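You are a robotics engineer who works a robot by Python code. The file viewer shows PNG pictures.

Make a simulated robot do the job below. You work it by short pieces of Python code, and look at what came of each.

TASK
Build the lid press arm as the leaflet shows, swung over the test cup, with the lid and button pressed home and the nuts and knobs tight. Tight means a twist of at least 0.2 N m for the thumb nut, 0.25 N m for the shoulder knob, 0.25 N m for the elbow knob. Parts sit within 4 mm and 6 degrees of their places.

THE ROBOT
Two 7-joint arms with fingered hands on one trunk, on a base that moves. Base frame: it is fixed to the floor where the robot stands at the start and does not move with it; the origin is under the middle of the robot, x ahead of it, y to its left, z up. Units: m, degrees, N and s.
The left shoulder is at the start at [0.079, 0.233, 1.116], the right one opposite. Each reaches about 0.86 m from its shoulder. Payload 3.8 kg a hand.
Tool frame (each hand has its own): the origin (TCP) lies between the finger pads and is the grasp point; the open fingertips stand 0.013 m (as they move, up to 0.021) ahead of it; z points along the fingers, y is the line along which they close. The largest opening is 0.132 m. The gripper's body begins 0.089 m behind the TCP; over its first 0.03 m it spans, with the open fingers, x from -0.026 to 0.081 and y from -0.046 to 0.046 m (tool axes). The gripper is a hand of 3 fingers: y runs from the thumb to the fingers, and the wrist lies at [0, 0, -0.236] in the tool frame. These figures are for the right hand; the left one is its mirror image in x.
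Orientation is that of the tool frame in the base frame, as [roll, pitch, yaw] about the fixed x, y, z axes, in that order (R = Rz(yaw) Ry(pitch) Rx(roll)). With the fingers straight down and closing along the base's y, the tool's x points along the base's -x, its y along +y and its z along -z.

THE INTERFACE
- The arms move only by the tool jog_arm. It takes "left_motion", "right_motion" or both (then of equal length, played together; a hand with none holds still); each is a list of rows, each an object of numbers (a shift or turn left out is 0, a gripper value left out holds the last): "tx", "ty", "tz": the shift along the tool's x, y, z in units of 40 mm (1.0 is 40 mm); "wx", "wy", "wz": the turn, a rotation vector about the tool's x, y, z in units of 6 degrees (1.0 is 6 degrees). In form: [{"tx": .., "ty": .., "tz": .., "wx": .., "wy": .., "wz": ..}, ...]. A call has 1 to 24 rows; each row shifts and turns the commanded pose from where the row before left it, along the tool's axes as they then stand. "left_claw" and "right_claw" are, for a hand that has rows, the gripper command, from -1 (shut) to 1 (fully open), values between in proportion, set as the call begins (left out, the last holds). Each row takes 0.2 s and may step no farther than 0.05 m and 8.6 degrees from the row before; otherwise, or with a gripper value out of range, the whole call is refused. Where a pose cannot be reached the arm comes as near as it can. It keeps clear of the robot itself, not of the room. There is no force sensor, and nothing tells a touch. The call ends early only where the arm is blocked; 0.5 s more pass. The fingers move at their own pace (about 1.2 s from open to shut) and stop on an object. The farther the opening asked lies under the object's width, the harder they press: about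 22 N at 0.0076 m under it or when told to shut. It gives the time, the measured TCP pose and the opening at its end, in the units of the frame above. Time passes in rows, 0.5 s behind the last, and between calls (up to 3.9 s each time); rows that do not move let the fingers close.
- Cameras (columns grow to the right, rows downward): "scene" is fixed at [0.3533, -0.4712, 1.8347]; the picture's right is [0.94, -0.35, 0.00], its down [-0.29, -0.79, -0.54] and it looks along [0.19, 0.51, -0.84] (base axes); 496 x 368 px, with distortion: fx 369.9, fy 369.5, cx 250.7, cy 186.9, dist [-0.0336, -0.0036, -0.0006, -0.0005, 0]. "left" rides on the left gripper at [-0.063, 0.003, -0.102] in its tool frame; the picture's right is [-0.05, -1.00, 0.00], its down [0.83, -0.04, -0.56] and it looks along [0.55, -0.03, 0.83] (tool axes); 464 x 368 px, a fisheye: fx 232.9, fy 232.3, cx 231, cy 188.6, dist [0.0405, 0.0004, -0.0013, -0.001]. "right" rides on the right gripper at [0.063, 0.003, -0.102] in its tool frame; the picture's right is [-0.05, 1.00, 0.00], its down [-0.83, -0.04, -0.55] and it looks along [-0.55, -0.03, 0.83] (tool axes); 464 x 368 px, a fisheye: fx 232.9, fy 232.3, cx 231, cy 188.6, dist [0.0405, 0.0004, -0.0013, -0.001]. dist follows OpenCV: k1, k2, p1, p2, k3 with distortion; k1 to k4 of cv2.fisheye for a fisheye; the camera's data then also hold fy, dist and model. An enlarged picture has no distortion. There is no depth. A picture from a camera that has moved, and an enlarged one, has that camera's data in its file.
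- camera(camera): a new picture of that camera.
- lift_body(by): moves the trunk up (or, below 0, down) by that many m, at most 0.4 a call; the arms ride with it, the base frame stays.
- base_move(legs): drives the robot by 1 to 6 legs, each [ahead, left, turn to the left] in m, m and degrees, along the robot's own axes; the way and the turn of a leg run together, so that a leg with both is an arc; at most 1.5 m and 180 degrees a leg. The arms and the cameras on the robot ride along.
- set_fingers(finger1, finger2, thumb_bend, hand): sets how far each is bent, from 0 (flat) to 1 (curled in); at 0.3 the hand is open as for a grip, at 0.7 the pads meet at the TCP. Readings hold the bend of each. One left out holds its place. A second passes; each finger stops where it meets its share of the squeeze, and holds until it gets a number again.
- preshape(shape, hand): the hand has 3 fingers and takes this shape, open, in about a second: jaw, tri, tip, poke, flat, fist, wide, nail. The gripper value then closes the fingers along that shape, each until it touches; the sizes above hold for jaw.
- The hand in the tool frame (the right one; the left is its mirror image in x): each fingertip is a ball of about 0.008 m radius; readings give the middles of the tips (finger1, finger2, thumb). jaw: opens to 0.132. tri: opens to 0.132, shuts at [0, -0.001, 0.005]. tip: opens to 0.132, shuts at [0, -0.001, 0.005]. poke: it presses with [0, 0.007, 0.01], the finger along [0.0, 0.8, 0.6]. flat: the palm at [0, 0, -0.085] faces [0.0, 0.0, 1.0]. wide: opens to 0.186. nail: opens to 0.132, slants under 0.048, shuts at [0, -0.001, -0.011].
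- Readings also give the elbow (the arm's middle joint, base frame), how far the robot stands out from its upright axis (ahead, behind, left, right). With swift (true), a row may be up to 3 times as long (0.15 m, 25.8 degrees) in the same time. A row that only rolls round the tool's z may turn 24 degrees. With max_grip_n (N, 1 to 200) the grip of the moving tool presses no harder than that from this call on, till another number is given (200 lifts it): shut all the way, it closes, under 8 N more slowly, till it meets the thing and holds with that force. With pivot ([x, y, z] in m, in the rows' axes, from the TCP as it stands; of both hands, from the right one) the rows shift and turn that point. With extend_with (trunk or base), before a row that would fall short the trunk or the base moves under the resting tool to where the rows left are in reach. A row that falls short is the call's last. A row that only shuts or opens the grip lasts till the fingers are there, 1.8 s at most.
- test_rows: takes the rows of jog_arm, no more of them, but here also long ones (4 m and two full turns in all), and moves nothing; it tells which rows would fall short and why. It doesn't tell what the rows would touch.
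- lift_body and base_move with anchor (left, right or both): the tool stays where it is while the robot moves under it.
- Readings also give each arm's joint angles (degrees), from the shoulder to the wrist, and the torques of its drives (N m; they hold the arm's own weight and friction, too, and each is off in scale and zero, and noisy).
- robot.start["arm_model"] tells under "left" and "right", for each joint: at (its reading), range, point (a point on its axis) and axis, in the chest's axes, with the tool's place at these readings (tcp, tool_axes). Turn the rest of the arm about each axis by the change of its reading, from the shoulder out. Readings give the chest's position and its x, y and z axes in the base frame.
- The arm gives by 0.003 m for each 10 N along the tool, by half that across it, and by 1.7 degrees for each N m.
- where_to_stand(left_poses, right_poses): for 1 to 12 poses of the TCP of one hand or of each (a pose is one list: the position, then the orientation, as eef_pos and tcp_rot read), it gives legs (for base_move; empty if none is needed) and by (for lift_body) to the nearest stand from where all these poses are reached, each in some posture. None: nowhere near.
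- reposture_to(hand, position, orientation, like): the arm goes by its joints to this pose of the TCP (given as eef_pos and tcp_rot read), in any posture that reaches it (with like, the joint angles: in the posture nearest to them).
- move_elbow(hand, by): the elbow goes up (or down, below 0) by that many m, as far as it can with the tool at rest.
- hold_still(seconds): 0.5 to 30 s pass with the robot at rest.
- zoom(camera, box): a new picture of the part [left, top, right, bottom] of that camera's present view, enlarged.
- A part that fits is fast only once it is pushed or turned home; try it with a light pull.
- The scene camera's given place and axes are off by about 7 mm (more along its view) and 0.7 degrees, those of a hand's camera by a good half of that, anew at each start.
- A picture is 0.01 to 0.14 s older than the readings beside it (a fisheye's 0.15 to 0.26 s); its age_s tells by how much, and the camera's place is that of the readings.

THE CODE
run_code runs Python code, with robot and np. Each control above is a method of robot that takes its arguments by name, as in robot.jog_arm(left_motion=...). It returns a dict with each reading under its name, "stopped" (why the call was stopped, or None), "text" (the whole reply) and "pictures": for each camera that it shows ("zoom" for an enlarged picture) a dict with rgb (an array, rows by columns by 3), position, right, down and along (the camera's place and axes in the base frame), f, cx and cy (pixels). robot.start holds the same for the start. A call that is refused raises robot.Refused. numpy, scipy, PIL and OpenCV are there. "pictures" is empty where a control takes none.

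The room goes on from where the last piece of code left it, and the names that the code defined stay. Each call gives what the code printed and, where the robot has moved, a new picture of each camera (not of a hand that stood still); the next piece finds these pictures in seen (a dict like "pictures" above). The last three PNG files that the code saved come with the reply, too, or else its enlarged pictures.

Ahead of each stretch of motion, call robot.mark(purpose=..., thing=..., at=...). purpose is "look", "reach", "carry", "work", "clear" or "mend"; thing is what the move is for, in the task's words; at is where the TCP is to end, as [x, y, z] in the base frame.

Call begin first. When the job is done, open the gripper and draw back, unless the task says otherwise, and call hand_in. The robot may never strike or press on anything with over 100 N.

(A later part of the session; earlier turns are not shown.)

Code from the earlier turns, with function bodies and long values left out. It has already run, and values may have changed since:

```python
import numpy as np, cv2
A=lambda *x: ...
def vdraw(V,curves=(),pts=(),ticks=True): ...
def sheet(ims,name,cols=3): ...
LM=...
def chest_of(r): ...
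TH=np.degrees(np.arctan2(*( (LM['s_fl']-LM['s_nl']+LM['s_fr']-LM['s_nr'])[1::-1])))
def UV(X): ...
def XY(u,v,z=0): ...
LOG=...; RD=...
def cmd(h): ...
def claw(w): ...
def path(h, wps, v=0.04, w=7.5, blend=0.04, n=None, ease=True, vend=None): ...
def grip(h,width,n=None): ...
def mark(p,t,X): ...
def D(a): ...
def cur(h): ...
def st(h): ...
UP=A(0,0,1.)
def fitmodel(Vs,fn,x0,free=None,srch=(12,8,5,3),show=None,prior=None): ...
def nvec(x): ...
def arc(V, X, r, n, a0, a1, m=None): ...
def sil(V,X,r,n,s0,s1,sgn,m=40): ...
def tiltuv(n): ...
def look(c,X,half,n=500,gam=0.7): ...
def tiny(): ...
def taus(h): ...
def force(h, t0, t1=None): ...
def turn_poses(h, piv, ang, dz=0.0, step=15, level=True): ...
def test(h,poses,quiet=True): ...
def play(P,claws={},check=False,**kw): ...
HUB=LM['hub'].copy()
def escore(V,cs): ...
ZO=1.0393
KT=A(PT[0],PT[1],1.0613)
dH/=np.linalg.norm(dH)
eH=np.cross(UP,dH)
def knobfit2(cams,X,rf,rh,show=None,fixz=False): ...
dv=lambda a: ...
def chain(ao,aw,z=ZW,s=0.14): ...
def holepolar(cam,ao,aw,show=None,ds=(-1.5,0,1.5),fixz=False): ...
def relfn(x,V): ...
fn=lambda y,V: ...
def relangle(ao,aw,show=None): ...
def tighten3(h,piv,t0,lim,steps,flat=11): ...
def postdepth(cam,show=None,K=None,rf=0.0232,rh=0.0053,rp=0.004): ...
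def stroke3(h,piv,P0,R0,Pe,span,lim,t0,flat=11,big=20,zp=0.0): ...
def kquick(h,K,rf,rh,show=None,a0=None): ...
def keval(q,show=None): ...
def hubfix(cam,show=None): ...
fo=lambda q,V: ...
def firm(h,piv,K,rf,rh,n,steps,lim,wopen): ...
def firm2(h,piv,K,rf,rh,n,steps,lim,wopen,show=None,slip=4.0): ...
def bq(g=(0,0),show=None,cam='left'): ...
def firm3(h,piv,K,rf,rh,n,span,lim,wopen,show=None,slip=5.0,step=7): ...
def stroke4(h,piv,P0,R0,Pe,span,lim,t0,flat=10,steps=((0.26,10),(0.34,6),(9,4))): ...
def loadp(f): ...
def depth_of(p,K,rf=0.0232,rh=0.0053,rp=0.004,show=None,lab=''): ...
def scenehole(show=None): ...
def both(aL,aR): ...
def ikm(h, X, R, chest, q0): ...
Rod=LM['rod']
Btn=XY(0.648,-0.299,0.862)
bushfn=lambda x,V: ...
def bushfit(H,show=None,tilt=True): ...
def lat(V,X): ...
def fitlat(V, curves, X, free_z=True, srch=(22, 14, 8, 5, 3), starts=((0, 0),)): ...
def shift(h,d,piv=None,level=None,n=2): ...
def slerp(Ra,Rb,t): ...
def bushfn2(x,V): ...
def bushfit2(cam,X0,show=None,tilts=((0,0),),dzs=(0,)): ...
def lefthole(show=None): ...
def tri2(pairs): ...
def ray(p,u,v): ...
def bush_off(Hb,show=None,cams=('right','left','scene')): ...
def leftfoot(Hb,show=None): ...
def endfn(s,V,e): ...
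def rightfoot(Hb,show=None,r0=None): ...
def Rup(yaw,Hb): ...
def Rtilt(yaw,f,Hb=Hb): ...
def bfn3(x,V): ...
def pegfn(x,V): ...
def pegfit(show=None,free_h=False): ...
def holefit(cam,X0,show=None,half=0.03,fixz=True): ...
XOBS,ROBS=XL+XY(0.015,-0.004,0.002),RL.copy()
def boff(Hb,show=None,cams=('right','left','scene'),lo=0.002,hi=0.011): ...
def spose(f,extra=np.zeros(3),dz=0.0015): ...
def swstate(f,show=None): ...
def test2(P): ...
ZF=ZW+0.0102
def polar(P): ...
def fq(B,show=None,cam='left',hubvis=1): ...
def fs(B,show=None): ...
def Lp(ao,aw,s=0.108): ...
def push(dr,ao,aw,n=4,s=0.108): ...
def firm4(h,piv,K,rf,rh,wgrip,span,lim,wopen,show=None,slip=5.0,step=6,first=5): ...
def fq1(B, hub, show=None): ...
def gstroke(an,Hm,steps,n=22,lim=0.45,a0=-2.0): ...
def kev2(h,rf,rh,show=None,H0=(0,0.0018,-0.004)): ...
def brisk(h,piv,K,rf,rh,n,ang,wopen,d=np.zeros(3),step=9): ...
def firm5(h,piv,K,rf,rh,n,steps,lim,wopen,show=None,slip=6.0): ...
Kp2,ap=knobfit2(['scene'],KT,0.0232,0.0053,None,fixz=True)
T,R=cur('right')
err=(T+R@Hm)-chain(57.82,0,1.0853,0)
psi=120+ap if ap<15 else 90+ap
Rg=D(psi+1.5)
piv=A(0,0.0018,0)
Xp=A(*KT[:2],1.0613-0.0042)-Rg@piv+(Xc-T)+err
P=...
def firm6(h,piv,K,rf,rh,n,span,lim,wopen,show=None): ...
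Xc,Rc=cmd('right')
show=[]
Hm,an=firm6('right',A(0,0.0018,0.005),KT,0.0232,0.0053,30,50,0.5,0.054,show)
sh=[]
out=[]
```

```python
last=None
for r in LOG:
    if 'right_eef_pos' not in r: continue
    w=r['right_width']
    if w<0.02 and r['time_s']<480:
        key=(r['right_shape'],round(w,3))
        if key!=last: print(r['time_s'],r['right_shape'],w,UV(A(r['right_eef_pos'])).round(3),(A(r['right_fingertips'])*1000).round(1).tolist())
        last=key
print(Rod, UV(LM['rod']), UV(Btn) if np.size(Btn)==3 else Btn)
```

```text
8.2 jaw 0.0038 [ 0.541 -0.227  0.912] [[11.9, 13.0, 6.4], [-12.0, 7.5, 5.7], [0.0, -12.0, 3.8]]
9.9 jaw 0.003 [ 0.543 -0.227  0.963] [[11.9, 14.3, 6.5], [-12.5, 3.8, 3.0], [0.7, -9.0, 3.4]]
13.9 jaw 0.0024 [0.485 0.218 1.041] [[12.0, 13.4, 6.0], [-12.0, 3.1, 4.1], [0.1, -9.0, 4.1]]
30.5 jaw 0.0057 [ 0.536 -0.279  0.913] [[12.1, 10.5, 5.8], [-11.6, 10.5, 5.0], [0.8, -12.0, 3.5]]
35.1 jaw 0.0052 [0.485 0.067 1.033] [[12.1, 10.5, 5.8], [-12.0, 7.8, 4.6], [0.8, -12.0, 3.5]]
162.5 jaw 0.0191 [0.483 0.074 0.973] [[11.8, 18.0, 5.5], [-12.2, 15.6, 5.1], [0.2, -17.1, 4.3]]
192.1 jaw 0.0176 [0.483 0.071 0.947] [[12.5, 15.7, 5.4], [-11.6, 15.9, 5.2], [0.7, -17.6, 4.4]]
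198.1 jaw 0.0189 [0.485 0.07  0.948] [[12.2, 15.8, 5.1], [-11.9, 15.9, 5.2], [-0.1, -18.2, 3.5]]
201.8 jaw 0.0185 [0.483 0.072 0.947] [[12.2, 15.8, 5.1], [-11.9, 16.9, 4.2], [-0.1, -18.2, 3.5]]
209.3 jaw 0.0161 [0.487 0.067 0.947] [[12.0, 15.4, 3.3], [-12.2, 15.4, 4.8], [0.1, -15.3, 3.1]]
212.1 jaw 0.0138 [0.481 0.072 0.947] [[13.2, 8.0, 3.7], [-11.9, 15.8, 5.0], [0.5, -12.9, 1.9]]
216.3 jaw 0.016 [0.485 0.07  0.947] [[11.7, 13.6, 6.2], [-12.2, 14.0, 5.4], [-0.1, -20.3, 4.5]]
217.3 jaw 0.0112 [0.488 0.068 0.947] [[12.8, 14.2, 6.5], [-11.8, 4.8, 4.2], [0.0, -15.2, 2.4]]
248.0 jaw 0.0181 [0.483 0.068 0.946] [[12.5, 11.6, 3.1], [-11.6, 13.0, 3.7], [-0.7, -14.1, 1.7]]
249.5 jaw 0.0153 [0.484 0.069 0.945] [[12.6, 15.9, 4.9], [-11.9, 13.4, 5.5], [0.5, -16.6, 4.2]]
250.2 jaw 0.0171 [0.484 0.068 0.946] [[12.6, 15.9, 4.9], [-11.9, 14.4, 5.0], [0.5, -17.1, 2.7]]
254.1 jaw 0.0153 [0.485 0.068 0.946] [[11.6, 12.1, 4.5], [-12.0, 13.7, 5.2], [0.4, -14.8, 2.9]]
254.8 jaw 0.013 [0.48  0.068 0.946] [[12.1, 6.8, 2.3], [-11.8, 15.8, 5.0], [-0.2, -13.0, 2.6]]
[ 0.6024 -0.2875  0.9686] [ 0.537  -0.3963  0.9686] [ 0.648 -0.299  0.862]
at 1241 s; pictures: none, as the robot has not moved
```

```python
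ch=chest_of(RD); q=A(RD['right_joint angles'])
RodT=LM['rod'].copy(); Rr=D(160); YR=0.0031
Xh_=A(*RodT[:2],0.992)-Rr@A(0,YR,0)
Xc,Rc=cmd('right')
PR=path('right',[(Xc+UP*0.024,Rc),(XY(0.51,-0.19,1.085),D(135)),(Xh_+UP*0.03+XY(0,0.02,0),D(157)),(Xh_,Rr)],v=0.04,w=7,blend=0.03)
Xl,Rl=cmd('left'); XOBS2=XOBS+XY(-0.012,0.004,-0.002)
PL=path('left',[(Xl+UP*0.048,Rl),(XY(0.555,0.195,1.115),slerp(Rl,ROBS,0.75)),(XOBS2,ROBS)],v=0.03,w=7.5,blend=0.02)
n=max(len(PR),len(PL)); PR+=[PR[-1]]*(n-len(PR)); PL+=[PL[-1]]*(n-len(PL)); print(n)
for X,yaw in [(XY(0.537,-0.396,1.0),160),(XY(0.52,-0.3,1.14),155),(XY(0.49,-0.2,1.18),150),(XY(0.475,-0.08,1.18),140),(XY(0.475,0.05,1.185),130),(XY(0.485,0.147,1.185),126)]:
    q,e,m=ikm('right',X,D(yaw),ch,q); print(UV(X),q.round(0),round(e,1),round(m))
if test2({'right':PR,'left':PL}):
    mark('reach','steel rod',Xh_)
    play({'right':PR,'left':PL},{'right':claw(0.04),'left':claw(0.08)}); st('right'); st('left')
    show=[vdraw(look('right',RodT-UP*0.02,0.04,n=600),[arc(look('right',RodT-UP*0.02,0.04,n=600),RodT,0.004,UP,-180,180)]),vdraw(look('scene',RodT-UP*0.02,0.05,n=600),[]),vdraw(look('left',HUB+UP*0.035,0.05,n=600),[])]
    sheet(show,'a.png')
```

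```text
15
[ 0.537 -0.396  1.   ] [ 88. 128. -63. 113. 115. -87. -47.] 0.0 19
[ 0.52 -0.3   1.14] [  52.  130.   -5.  106.  132. -103.  -29.] 0.0 12
[ 0.49 -0.2   1.18] [  24.  131.   37.  104.  140. -106.   -5.] 0.0 9
[ 0.475 -0.08   1.18 ] [  -9.  142.   77.  101.  139. -103.   24.] 0.0 5
[0.475 0.05  1.185] [-19. 147.  90. 102. 136. -88.  43.] 54.2 0
[0.485 0.147 1.185] [-22. 147.  90. 106. 133. -69.  50.] 110.1 0
right t 1244.7 uvz [ 0.5365 -0.4001  0.9933] rpy [179.9  -0.  160. ] | meas-cmd mm [ 0.5 -0.8  1.3] deg [ 0.06  0.02 -0.01] | w 0.0397
   q [117.7, 125.9, -87.2, 113.4, 107.2, -94.2, -44.4] tau [4.95, -0.87, 3.42, -1.68, -0.02, -0.01, 0.05] elbow [ 0.258 -0.505  1.198] tips [[12.0, 28.1, 4.7], [-11.6, 27.9, 5.3], [0.4, -28.8, 3.9]]
left t 1244.7 uvz [0.5743 0.2238 1.0776] rpy [-179.8  -25.1 -137.8] | meas-cmd mm [ 1.1 -0.8  2.6] deg [-0.19  0.    0.27] | w 0.0786
   q [128.1, 51.8, -81.3, 67.3, -47.4, 105.6, -9.8] tau [14.83, 4.18, 6.31, -0.69, 0.28, 0.0, 0.03] elbow [0.387 0.423 1.231] tips [[-11.7, 48.6, 5.1], [11.7, 48.4, 4.8], [-0.5, -49.1, 3.7]]
at 1245 s; pictures: scene, right, left, a.png
```

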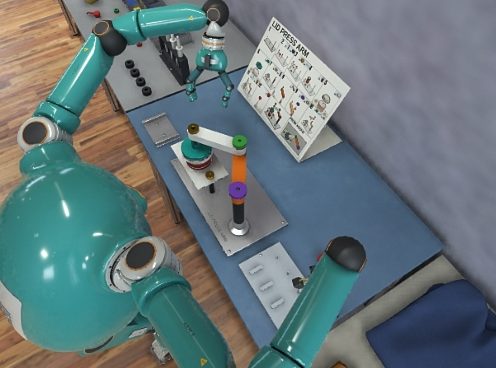

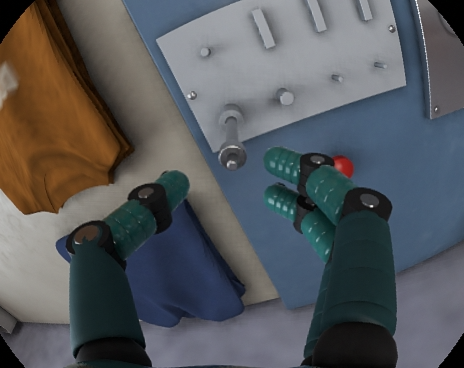

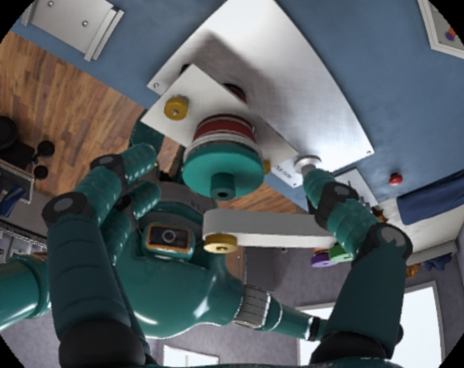

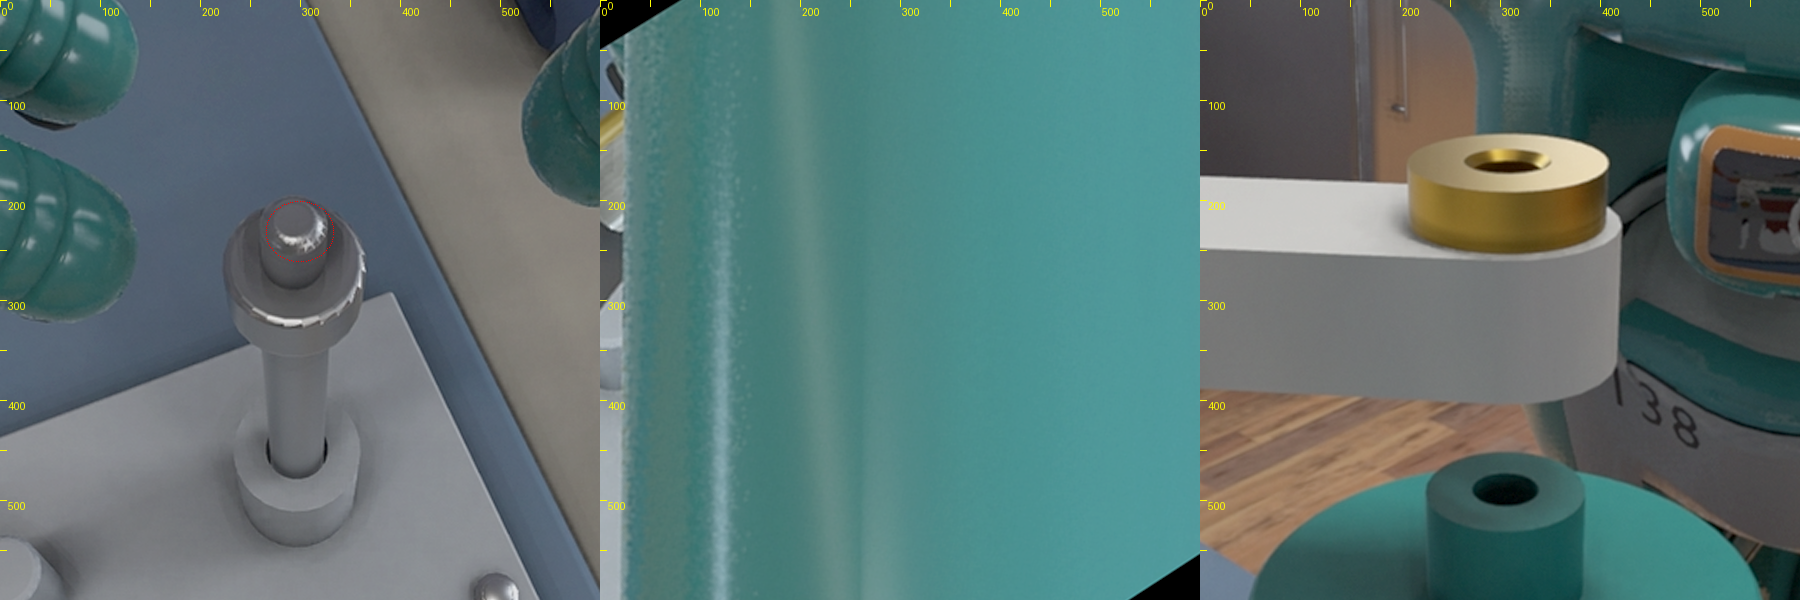

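```python
def rodfn(x,V,shaft=(0.03,0.08)):
    X=x[:3]; n=nvec(x)   # X: top of the collar
    return [arc(V,X-n*0.0005,0.009,n,95,265),sil(V,X,0.009,n,0.001,0.009,1),sil(V,X,0.009,n,0.001,0.009,-1),arc(V,X-n*0.0098,0.0088,n,-70,70),sil(V,X,0.005,n,*shaft,1),sil(V,X,0.005,n,*shaft,-1),sil(V,X+n*0.012,0.004,n,0.002,0.011,1),sil(V,X+n*0.012,0.004,n,0.002,0.011,-1),arc(V,X,0.004,n,-80,80)]
Cz=RodT-UP*0.012
V=look('right',Cz-UP*0.012,0.026,n=800)
fn=lambda x,V:rodfn(x,V,(0.028,0.075))
rs=[fitmodel([V],fn,[*(Cz+XY(a,b,c)),0,0],free=[1,1,1,0,0],srch=(16,10,6,4,3)) for a in (-0.001,0.001) for b in (0,0.001) for c in (0,)]
x,m=max(rs,key=lambda r:escore(V,fn(r[0],V))); T,R=cur('right')
print(UV(x[:3]),m,(R.T@(x[:3]-T)*1000).round(1))
sheet([vdraw(V,fn(x,V)+[arc(V,A(x[0],x[1],0.8774),0.0105,UP,-90,90),arc(V,A(x[0],x[1],0.8474),0.0105,UP,-90,90)])],'a.png')
```

```text
[ 0.5377 -0.3958  0.9589] 0.5524406363651199 [ 0.3  4.4 34.3]
at 1245 s; pictures: a.png
```

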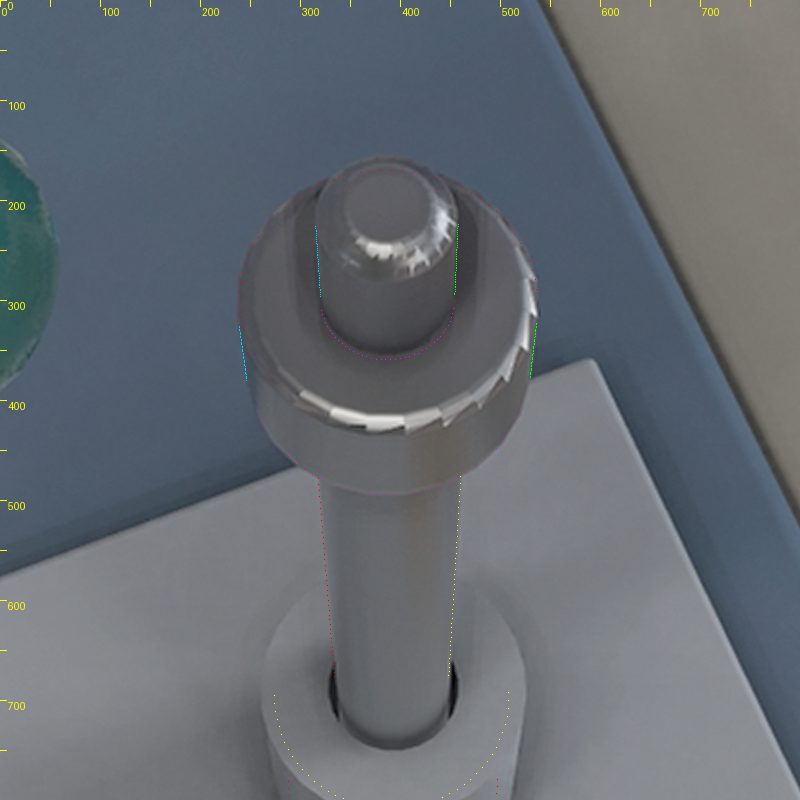

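```python
Xc,Rc=cmd('right'); Hc=R.T@(x[:3]-T)
d=R@A(Hc[0],Hc[1]-0.0031,0)-UP*0.0492
mark('reach','steel rod',Xc+d)
play({'right':[(Xc+d*A(a,a,b),Rc) for a,b in ((0.6,0.18),(1,0.5),(1,0.78),(1,0.94),(1,1))]},{'right':claw(0.032)})
T,R=cur('right'); show=[]
def rodtop(H0,show=None,shaft=(0.03,0.07),tilt=False,half=0.03):
    T,R=cur('right'); X0=T+R@H0; V=look('right',X0-UP*0.015,half,n=700); fn=lambda x,V:rodfn(x,V,shaft)
    rs=[fitmodel([V],fn,[*(X0+R@A(a,b,c)),0,0],free=[1,1,1,tilt,tilt],srch=(16,10,6,4,3)) for a in (-0.001,0.001) for b in (-0.001,0.001) for c in (-0.001,0.001)]
    x,m=max(rs,key=lambda r:escore(V,fn(r[0],V))); H=R.T@(x[:3]-T); print('   collar top in tool',(H*1000).round(1),'tilt',tiltuv(nvec(x)),'med %.2f'%m)
    if show is not None: show.append(vdraw(V,fn(x,V)))
    return H,x
Hc,x=rodtop(A(0,0.0031,-0.015),show); st('right'); sheet(show,'a.png')
```

```text
collar top in tool [ -0.2   2.6 -13.8] tilt [0. 0.] med 0.50
right t 1246.0 uvz [ 0.5348 -0.398   0.9431] rpy [179.9   0.  159.9] | meas-cmd mm [-1.3 -0.1  0.3] deg [ 0.06 -0.07 -0.08] | w 0.032
   q [113.4, 126.0, -92.4, 116.5, 104.5, -84.8, -44.1] tau [4.54, 0.76, 3.56, -1.61, -0.09, 0.05, 0.0] elbow [ 0.256 -0.504  1.198] tips [[11.7, 23.1, 4.6], [-12.5, 24.1, 4.9], [-0.4, -24.9, 3.8]]
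at 1246 s; pictures: scene, right, a.png
```

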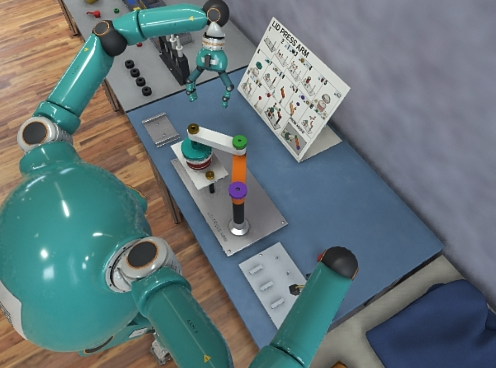

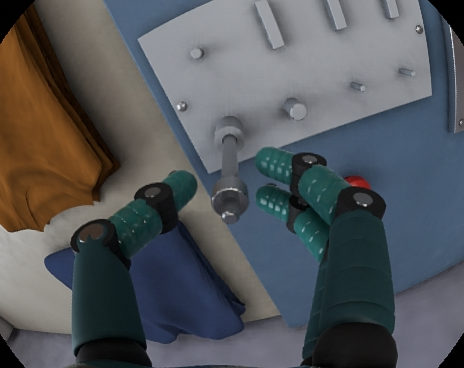

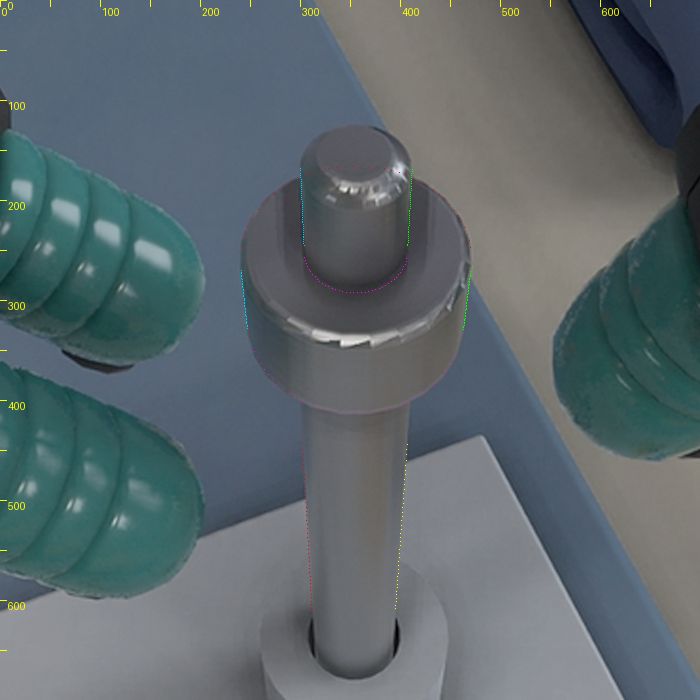

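```python
grip('right',0.004,40); st('right'); show=[]
Hc,x=rodtop(Hc,show,shaft=(0.045,0.07),tilt=True)
Xc,Rc=cmd('right'); mark('carry','steel rod',Xc+UP*0.012)
play({'right':[(Xc+UP*d,Rc) for d in (0.002,0.006,0.012)]}); st('right')
Hc,x=rodtop(Hc+A(0,0,0.002),show,shaft=(0.045,0.075),tilt=True)
sheet(show,'a.png')
```

```text
right t 1247.7 uvz [ 0.5349 -0.3981  0.9432] rpy [179.9   0.1 159.9] | meas-cmd mm [-1.2 -0.2  0.4] deg [ 0.11 -0.1  -0.12] | w 0.0047
   q [113.4, 126.0, -92.4, 116.5, 104.5, -84.8, -44.1] tau [4.52, -0.06, 3.79, -2.1, -0.07, 0.02, -0.01] elbow [ 0.256 -0.504  1.198] tips [[12.4, 7.5, 4.1], [-12.7, 7.4, 3.5], [-0.7, -8.5, 2.9]]
   collar top in tool [  0.2   4.3 -15.4] tilt [1.49 0.32] med 0.48
right t 1248.8 uvz [ 0.5347 -0.3989  0.9545] rpy [180.    0.1 159.8] | meas-cmd mm [-1.4 -1.  -0.3] deg [ 0.   -0.06 -0.17] | w 0.0004
   q [116.2, 126.4, -92.1, 116.0, 105.0, -87.8, -44.1] tau [4.45, -0.34, 3.72, -1.66, -0.06, 0.12, 0.07] elbow [ 0.254 -0.503  1.192] tips [[11.6, 7.9, 6.1], [-11.9, 8.4, 5.0], [0.1, -11.1, 3.9]]
   collar top in tool [ -0.1   4.7 -14.1] tilt [0.33 0.65] med 0.35
at 1249 s; pictures: scene, right, a.png
```

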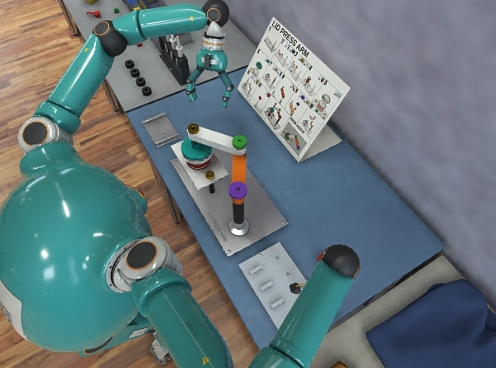

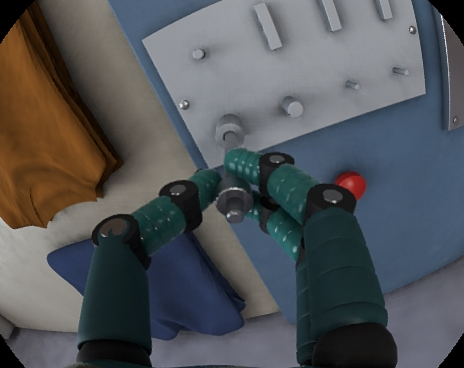

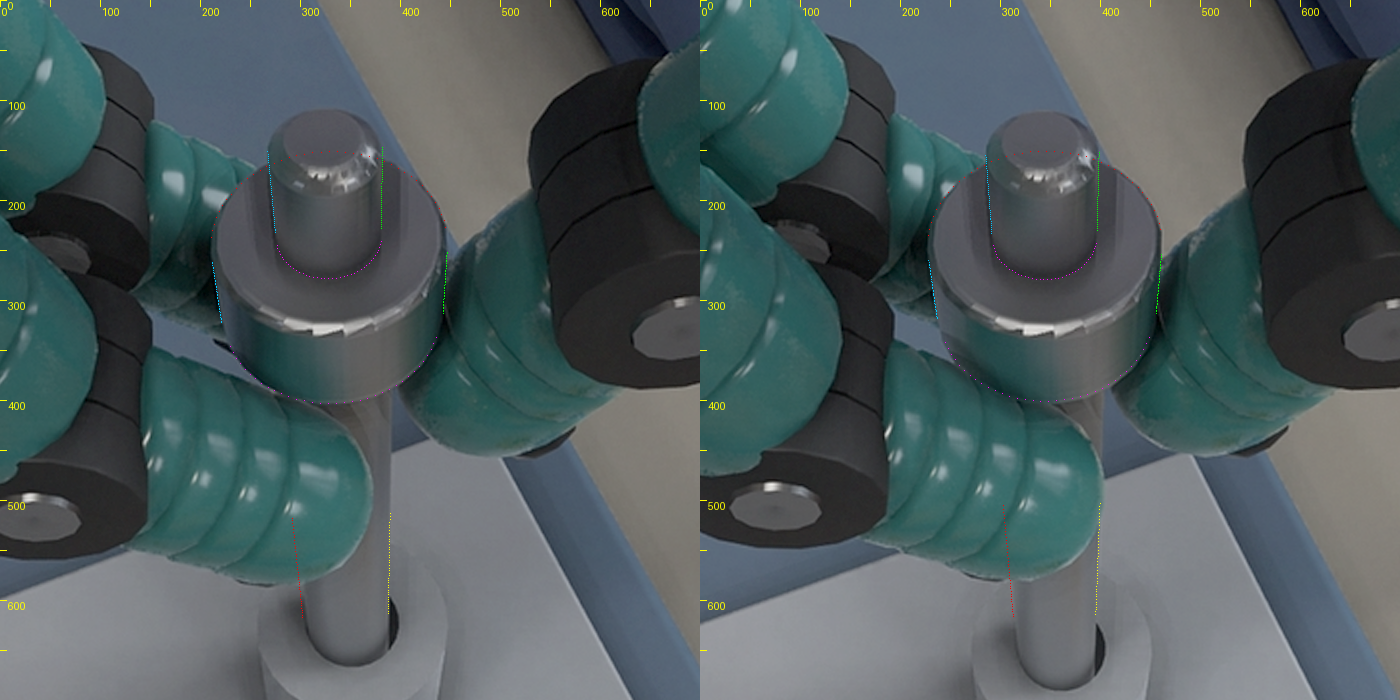

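```python
Xc,Rc=cmd('right'); mark('carry','steel rod',Xc+UP*0.034)
play({'right':[(Xc+UP*d,Rc) for d in (0.004,0.011,0.019,0.027,0.034)]}); st('right')
def rodfn2(x,V):
    X=x[:3]; n=nvec(x); c=V['src']['cam']
    return [arc(V,X-n*0.0005,0.009,n,95,265),sil(V,X,0.009,n,0.001,0.009,1),sil(V,X,0.009,n,0.001,0.009,-1),arc(V,X-n*0.0098,0.0088,n,-70,70),sil(V,X,0.005,n,0.06,0.104,1),sil(V,X,0.005,n,0.07,0.104,-1),sil(V,X+n*0.012,0.004,n,0.002,0.011,1),sil(V,X+n*0.012,0.004,n,0.002,0.011,-1),arc(V,X,0.004,n,-80,80),arc(V,X-n*0.1068,0.005,n,-75,75)]
def rodfit(H0,n0=None,show=None,tl=(-1.5,0,1.5)):
    T,R=cur('right'); X0=T+R@H0; V=look('right',X0-UP*0.03,0.045,n=900); n0=UP if n0 is None else n0
    rs=[fitmodel([V],rodfn2,[*X0,*(n0+R@A(np.radians(a),np.radians(b),0))[:2]],srch=(16,10,6,4,3)) for a in tl for b in tl]
    x,m=max(rs,key=lambda r:escore(V,rodfn2(r[0],V))); H=R.T@(x[:3]-T); n=nvec(x)
    print('   collar top in tool',(H*1000).round(1),'tip in tool',((H-R.T@n*0.108)*1000).round(1),'tilt',tiltuv(n),'med %.2f'%m)
    if show is not None: show.append(vdraw(V,rodfn2(x,V)))
    return H,R.T@n
show=[]; Hr=rodfit(Hc,show=show); sheet(show,'a.png')
```

```text
right t 1250.3 uvz [ 0.5363 -0.3983  0.9889] rpy [179.8  -0.1 159.9] | meas-cmd mm [ 0.2 -0.4  0.1] deg [ 0.19  0.05 -0.1 ] | w 0.0004
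   q [117.4, 126.0, -87.1, 113.8, 107.2, -93.8, -44.2] tau [5.53, 0.15, 3.84, -1.7, 0.0, -0.03, 0.0] elbow [ 0.256 -0.501  1.193] tips [[12.1, 7.1, 5.5], [-11.9, 8.4, 5.0], [0.1, -11.1, 3.9]]
   collar top in tool [ -0.1   4.2 -13.7] tip in tool [ 0.   4.7 94.3] tilt [ 0.04 -0.46] med 0.49
at 1250 s; pictures: scene, right, a.png
```

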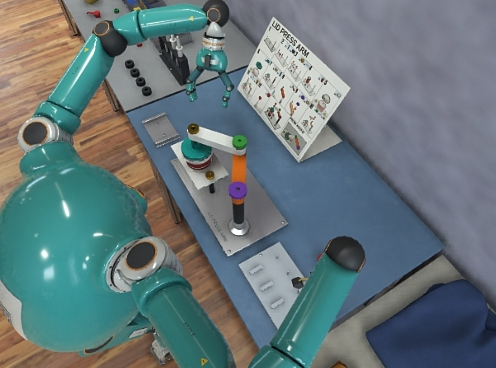

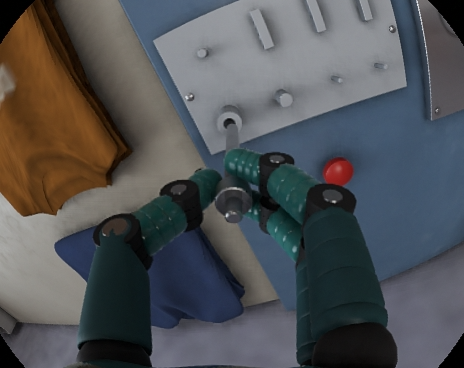

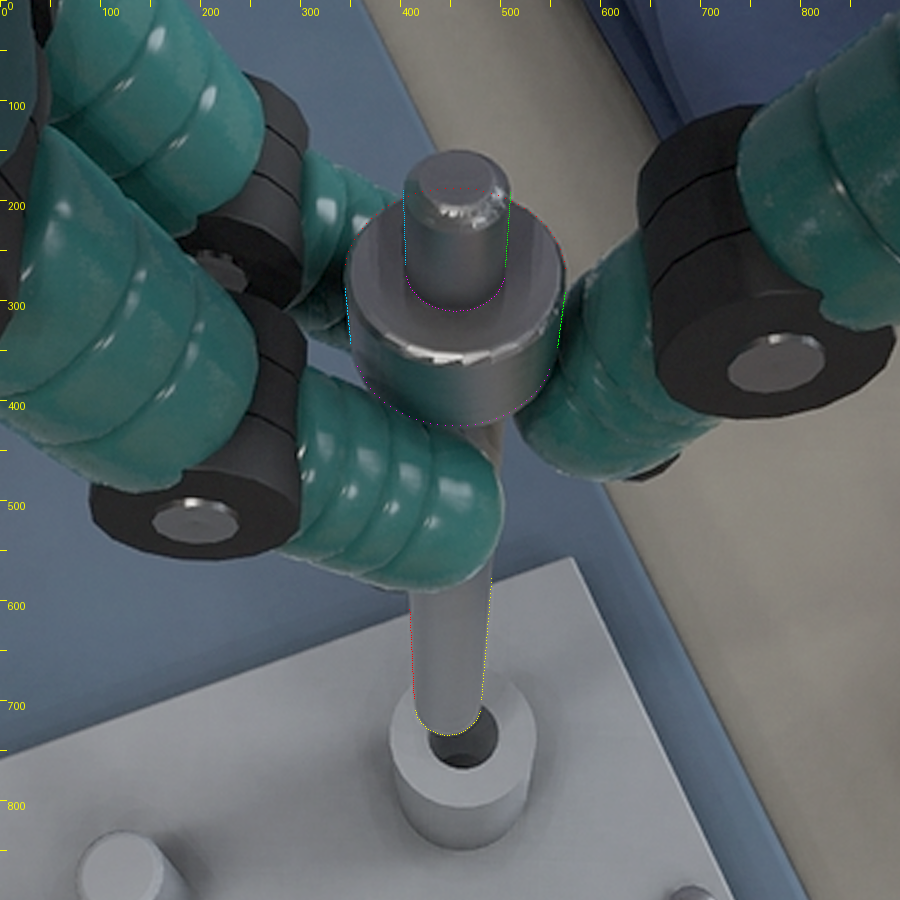

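```python
BT=A(HUB[0],HUB[1],ZF)+dH*0.00025+eH*0.0006
tipT=Hr[0]-Hr[1]*0.108
Rh=D(126.6); Xe=BT+UP*0.012-Rh@tipT; print(UV(Xe))
W=[(XY(0.565,-0.33,1.06),D(157)),(XY(0.575,-0.19,1.165),D(148)),(XY(0.52,-0.04,1.188),D(136)),(Xe+UP*0.004+XY(0.004,-0.03,0),D(128)),(Xe,Rh)]
P=path('right',W,v=0.034,w=5,blend=0.05); print(len(P))
q=A(RD['right_joint angles'])
if test('right',P):
    mark('carry','steel rod',Xe)
    play({'right':P}); st('right')
    show=[]; Hr=rodfit(Hr[0],show=show)
    show=[cv2.resize(show[0],(600,600)),vdraw(look('left',BT+UP*0.02,0.04,n=600),[]),vdraw(look('scene',BT+UP*0.02,0.04,n=600),[])]
    sheet(show,'a.png')
```

```text
[0.4807 0.1447 1.1838]
21
right t 1254.9 uvz [0.4798 0.1448 1.1846] rpy [179.9  -0.1 126.5] | meas-cmd mm [-0.9  0.   0.7] deg [ 0.16 -0.01 -0.12] | w 0.0004
   q [152.5, 38.9, -79.6, 79.5, 129.4, -102.6, 54.5] tau [17.75, 2.68, 3.01, -4.96, -0.16, 0.09, -0.03] elbow [ 0.463 -0.144  1.336] tips [[12.1, 7.1, 5.5], [-11.9, 8.4, 5.0], [0.1, -11.1, 3.9]]
   collar top in tool [ -0.3   4.2 -13.5] tip in tool [ 0.5  4.6 94.5] tilt [ 0.07 -0.68] med 0.50
at 1255 s; pictures: scene, right, a.png
```

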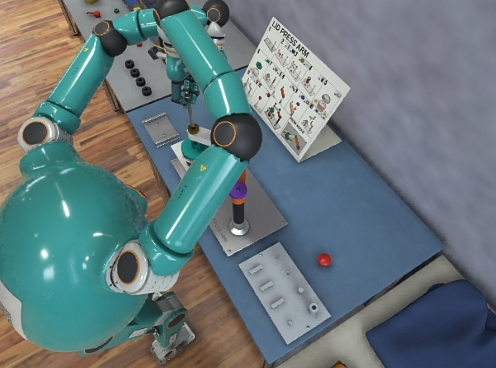

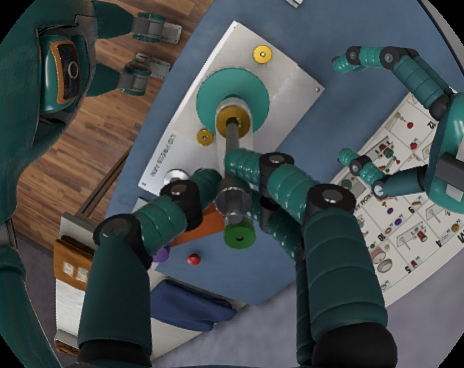

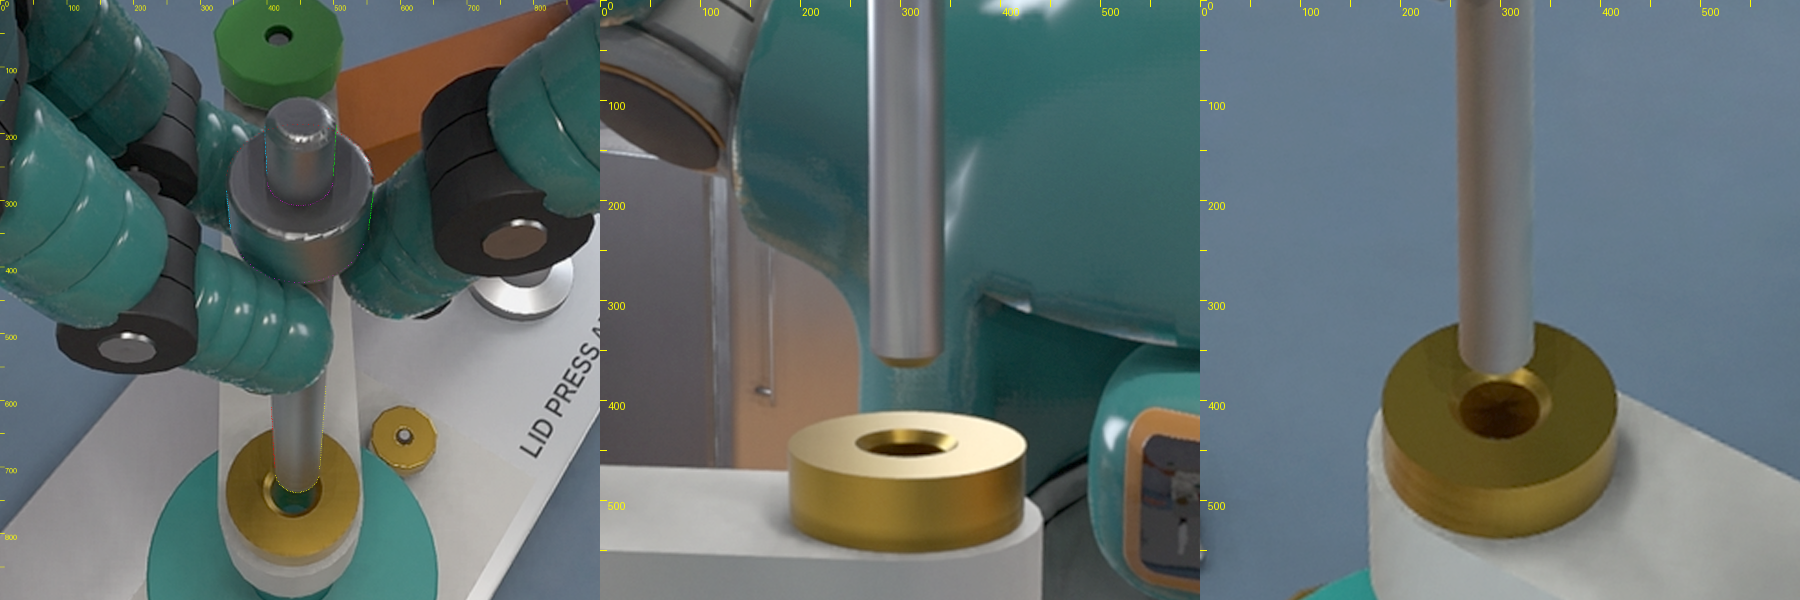

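```python
def roff(Hr,show=None,cams=('right','left','scene')):
    T,R=cur('right'); n=R@Hr[1]; Tp=T+R@Hr[0]-n*0.108; Aa=[];b=[]
    for c in cams:
        V=look(c,BT+UP*0.006,0.025,n=600)
        s1,m1,c1,e=fitlat(V,lambda X,V:[arc(V,X,0.016,UP,-130,130),arc(V,X,0.007,UP,-90,90)],BT,starts=[(a,b_) for a in (-0.002,0,0.002) for b_ in (-0.003,0,0.003)])
        g=max(Tp[2]-ZF,0); lo=max(0.003,ZF-Tp[2]+0.004)
        cv=lambda X,V:[sil(V,X+n*(lo+0.016),0.005,n,0,0.016,1),sil(V,X+n*(lo+0.016),0.005,n,0,0.016,-1)]
        s2,m2,c2,e2=fitlat(V,cv,Tp+e*s1[0]+UP*s1[1],free_z=False,starts=[(a,0) for a in (-0.002,0,0.002)],srch=(14,8,5,3))
        off=(Tp+e2*s2[0]-BT)@e; Aa.append(e[:2]); b.append(off)
        print('   ',c,'lateral %.2f mm, bushing dz %.1f med %.2f %.2f'%(off*1000,s1[1]*1000,m1,m2))
        if show is not None: show.append(vdraw(V,c1+c2))
    xy=np.linalg.lstsq(A(Aa),A(b),rcond=None)[0]; o=A(*xy,0); print('   tip - bushing: along %.2f across %.2f, resid'%(o@dH*1000,o@eH*1000),((A(Aa)@xy-b)*1000).round(2),'tip z',Tp[2].round(4)); return o
show=[]; o=roff(Hr,show); sheet(show,'a.png')
```

```text
right lateral 1.10 mm, bushing dz -4.3 med 0.95 0.26
    left lateral 0.13 mm, bushing dz 0.3 med 0.77 0.25
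    scene lateral -0.48 mm, bushing dz -0.1 med 0.64 0.87
   tip - bushing: along -0.05 across 1.06, resid [-0.04 -0.07 -0.08] tip z 1.0901
at 1255 s; pictures: a.png
```

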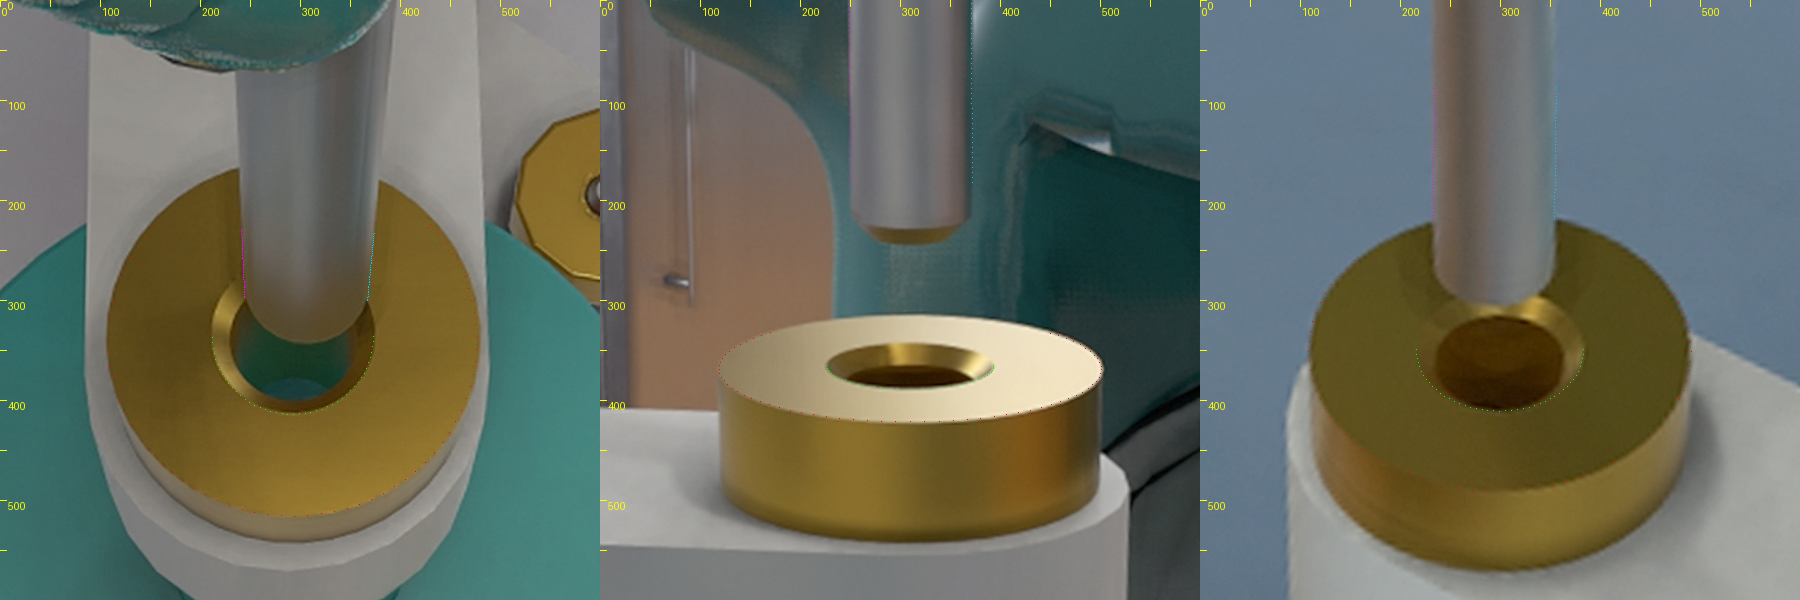

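```python
Xc,Rc=cmd('right'); t0=taus('right')
mark('carry','steel rod',Xc-UP*0.024)
play({'right':[(Xc-o*a-UP*d,Rc) for a,d in ((0.6,0.003),(1,0.007),(1,0.0105),(1,0.013),(1,0.0155),(1,0.019),(1,0.024))]}); st('right'); print(force('right',t0))
show=[]; Hc,x=rodtop(Hr[0],show,shaft=(0.06,0.085),tilt=True)
show=[cv2.resize(show[0],(600,600)),vdraw(look('left',BT+UP*0.0,0.06,n=600),[]),vdraw(look('scene',BT+UP*0.02,0.05,n=600),[])]
sheet(show,'a.png')
```

```text
right t 1256.8 uvz [0.4813 0.1439 1.1599] rpy [179.9  -0.2 126.5] | meas-cmd mm [-0.3 -1.5  0.1] deg [ 0.18  0.05 -0.1 ] | w 0.0004
   q [150.2, 39.7, -79.8, 83.8, 128.0, -99.6, 56.1] tau [17.93, 2.85, 3.29, -4.26, -0.12, -0.02, -0.03] elbow [ 0.47  -0.148  1.328] tips [[12.1, 7.1, 5.5], [-11.9, 8.4, 5.0], [0.1, -11.1, 3.9]]
(array([0.5, 0.5, 0. ]), -0.01)
   collar top in tool [ -0.5   4.2 -12.9] tilt [ 0.48 -0.89] med 0.35
at 1257 s; pictures: scene, right, a.png
```

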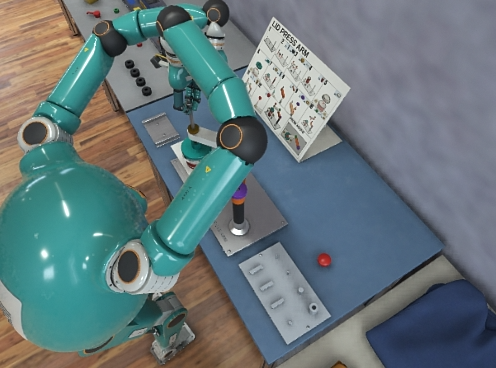

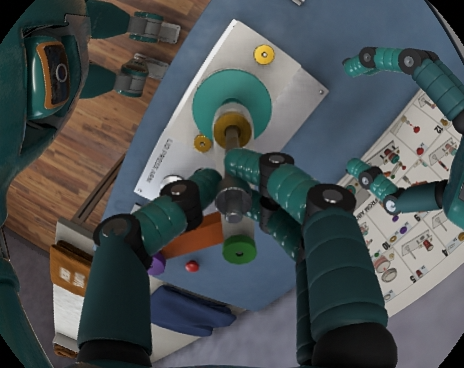

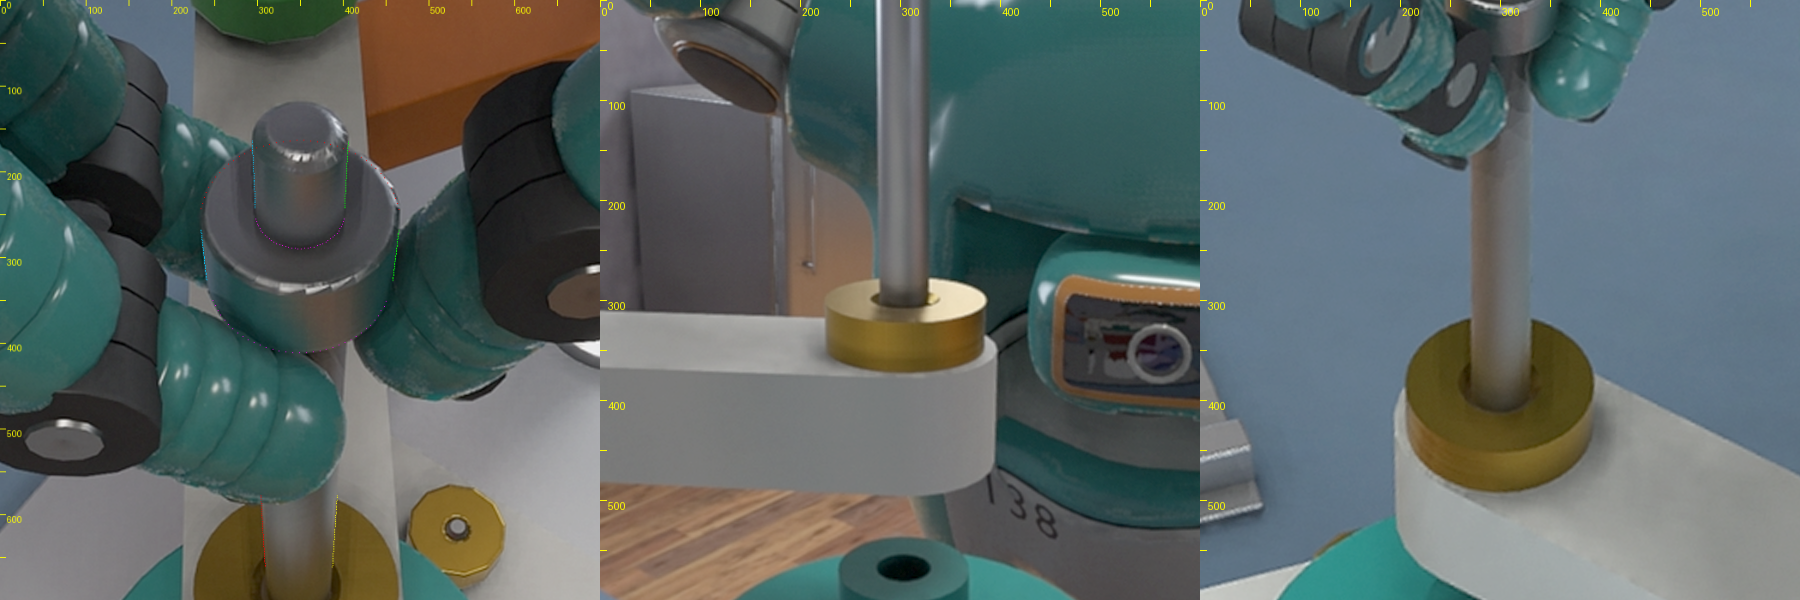

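```python
Xc,Rc=cmd('right')
mark('carry','steel rod',Xc-UP*0.043)
play({'right':[(Xc+dH*0.0004*a-UP*d,Rc) for a,d in ((0.5,0.005),(1,0.013),(1,0.022),(1,0.031),(1,0.038),(1,0.043))]}); st('right'); print(force('right',t0))
show=[]; Hc,x=rodtop(Hr[0],show,shaft=(0.05,0.056),tilt=False)
show=[cv2.resize(show[0],(600,600)),vdraw(look('left',HUB+UP*0.012,0.025,n=600),[]),vdraw(look('right',HUB+UP*0.0,0.03,n=600),[])]
sheet(show,'a.png')
```

```text
right t 1258.4 uvz [0.4811 0.1463 1.1162] rpy [179.9  -0.  126.5] | meas-cmd mm [-0.3  0.6 -0.7] deg [ 0.09 -0.07 -0.07] | w 0.0004
   q [146.7, 40.2, -81.6, 90.1, 125.5, -93.9, 58.3] tau [18.69, 3.43, 3.17, -3.99, -0.02, 0.11, -0.02] elbow [ 0.483 -0.15   1.315] tips [[12.1, 7.1, 5.5], [-11.9, 8.4, 5.0], [0.1, -11.1, 3.9]]
(array([ 0.9,  0.2, -0.4]), 0.0)
   collar top in tool [ -0.5   4.4 -13.1] tilt [0. 0.] med 0.89
at 1258 s; pictures: scene, right, a.png
```

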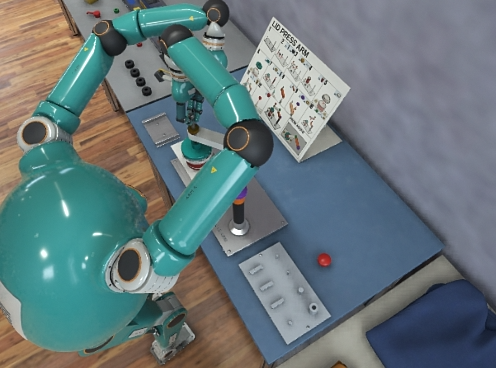

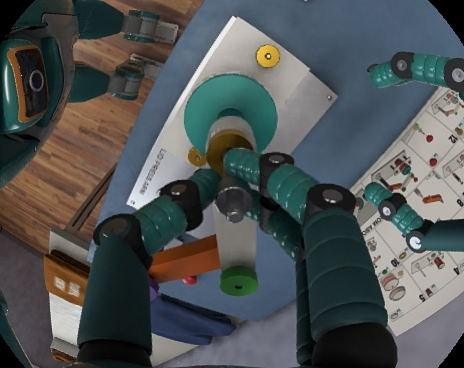

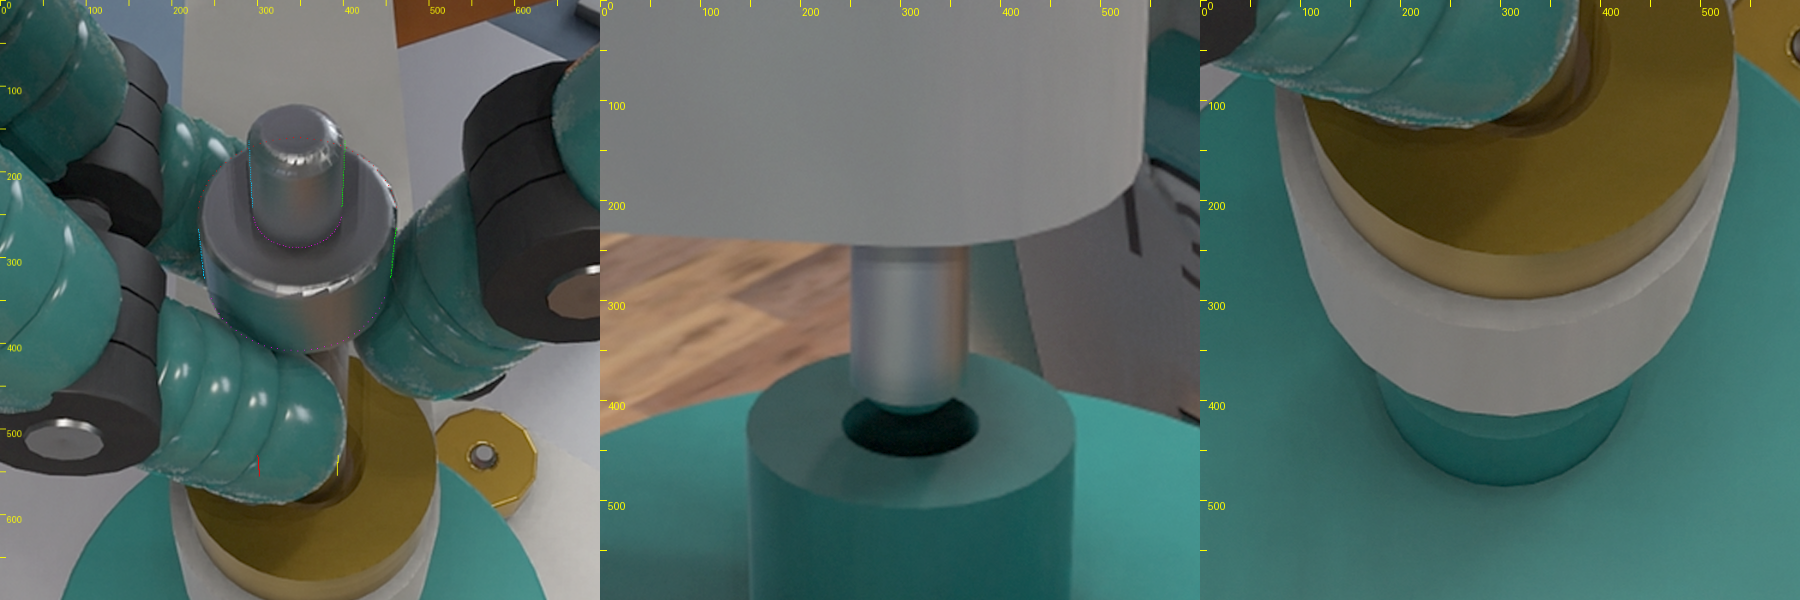

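```python
Xc,Rc=cmd('right')
mark('carry','steel rod',Xc-UP*0.020)
play({'right':[(Xc-UP*d,Rc) for d in (0.0025,0.0045,0.007,0.010)]}); print(force('right',t0))
show=[]; Hc,x=rodtop(Hr[0],None,shaft=(0.05,0.052),tilt=False)
if Hc[2]>-0.0155:
    play({'right':[(Xc-UP*d,Rc) for d in (0.0135,0.017,0.0195)]}); print(force('right',t0))
st('right'); Hc,x=rodtop(Hr[0],show,shaft=(0.05,0.052),tilt=False)
show=[cv2.resize(show[0],(600,600)),vdraw(look('left',HUB+UP*0.045,0.06,n=600),[]),vdraw(look('scene',BT+UP*0.01,0.04,n=600),[])]
sheet(show,'a.png')
```

```text
(array([0.8, 0. , 0. ]), 0.05)
   collar top in tool [ -0.3   4.3 -12.9] tilt [0. 0.] med 0.53
(array([ 1.3,  0.4, -0.7]), 0.03)
right t 1260.6 uvz [0.4812 0.146  1.0971] rpy [179.9  -0.1 126.5] | meas-cmd mm [-0.1  0.2 -0.2] deg [ 0.16  0.04 -0.08] | w 0.0004
   q [145.1, 40.6, -82.0, 92.9, 124.1, -91.8, 59.6] tau [18.78, 3.33, 3.58, -3.52, -0.02, 0.06, 0.02] elbow [ 0.488 -0.152  1.306] tips [[12.1, 7.1, 5.5], [-11.9, 8.4, 5.0], [0.1, -11.1, 3.9]]
   collar top in tool [ -0.3   4.2 -12.9] tilt [0. 0.] med 0.65
at 1261 s; pictures: scene, right, a.png
```

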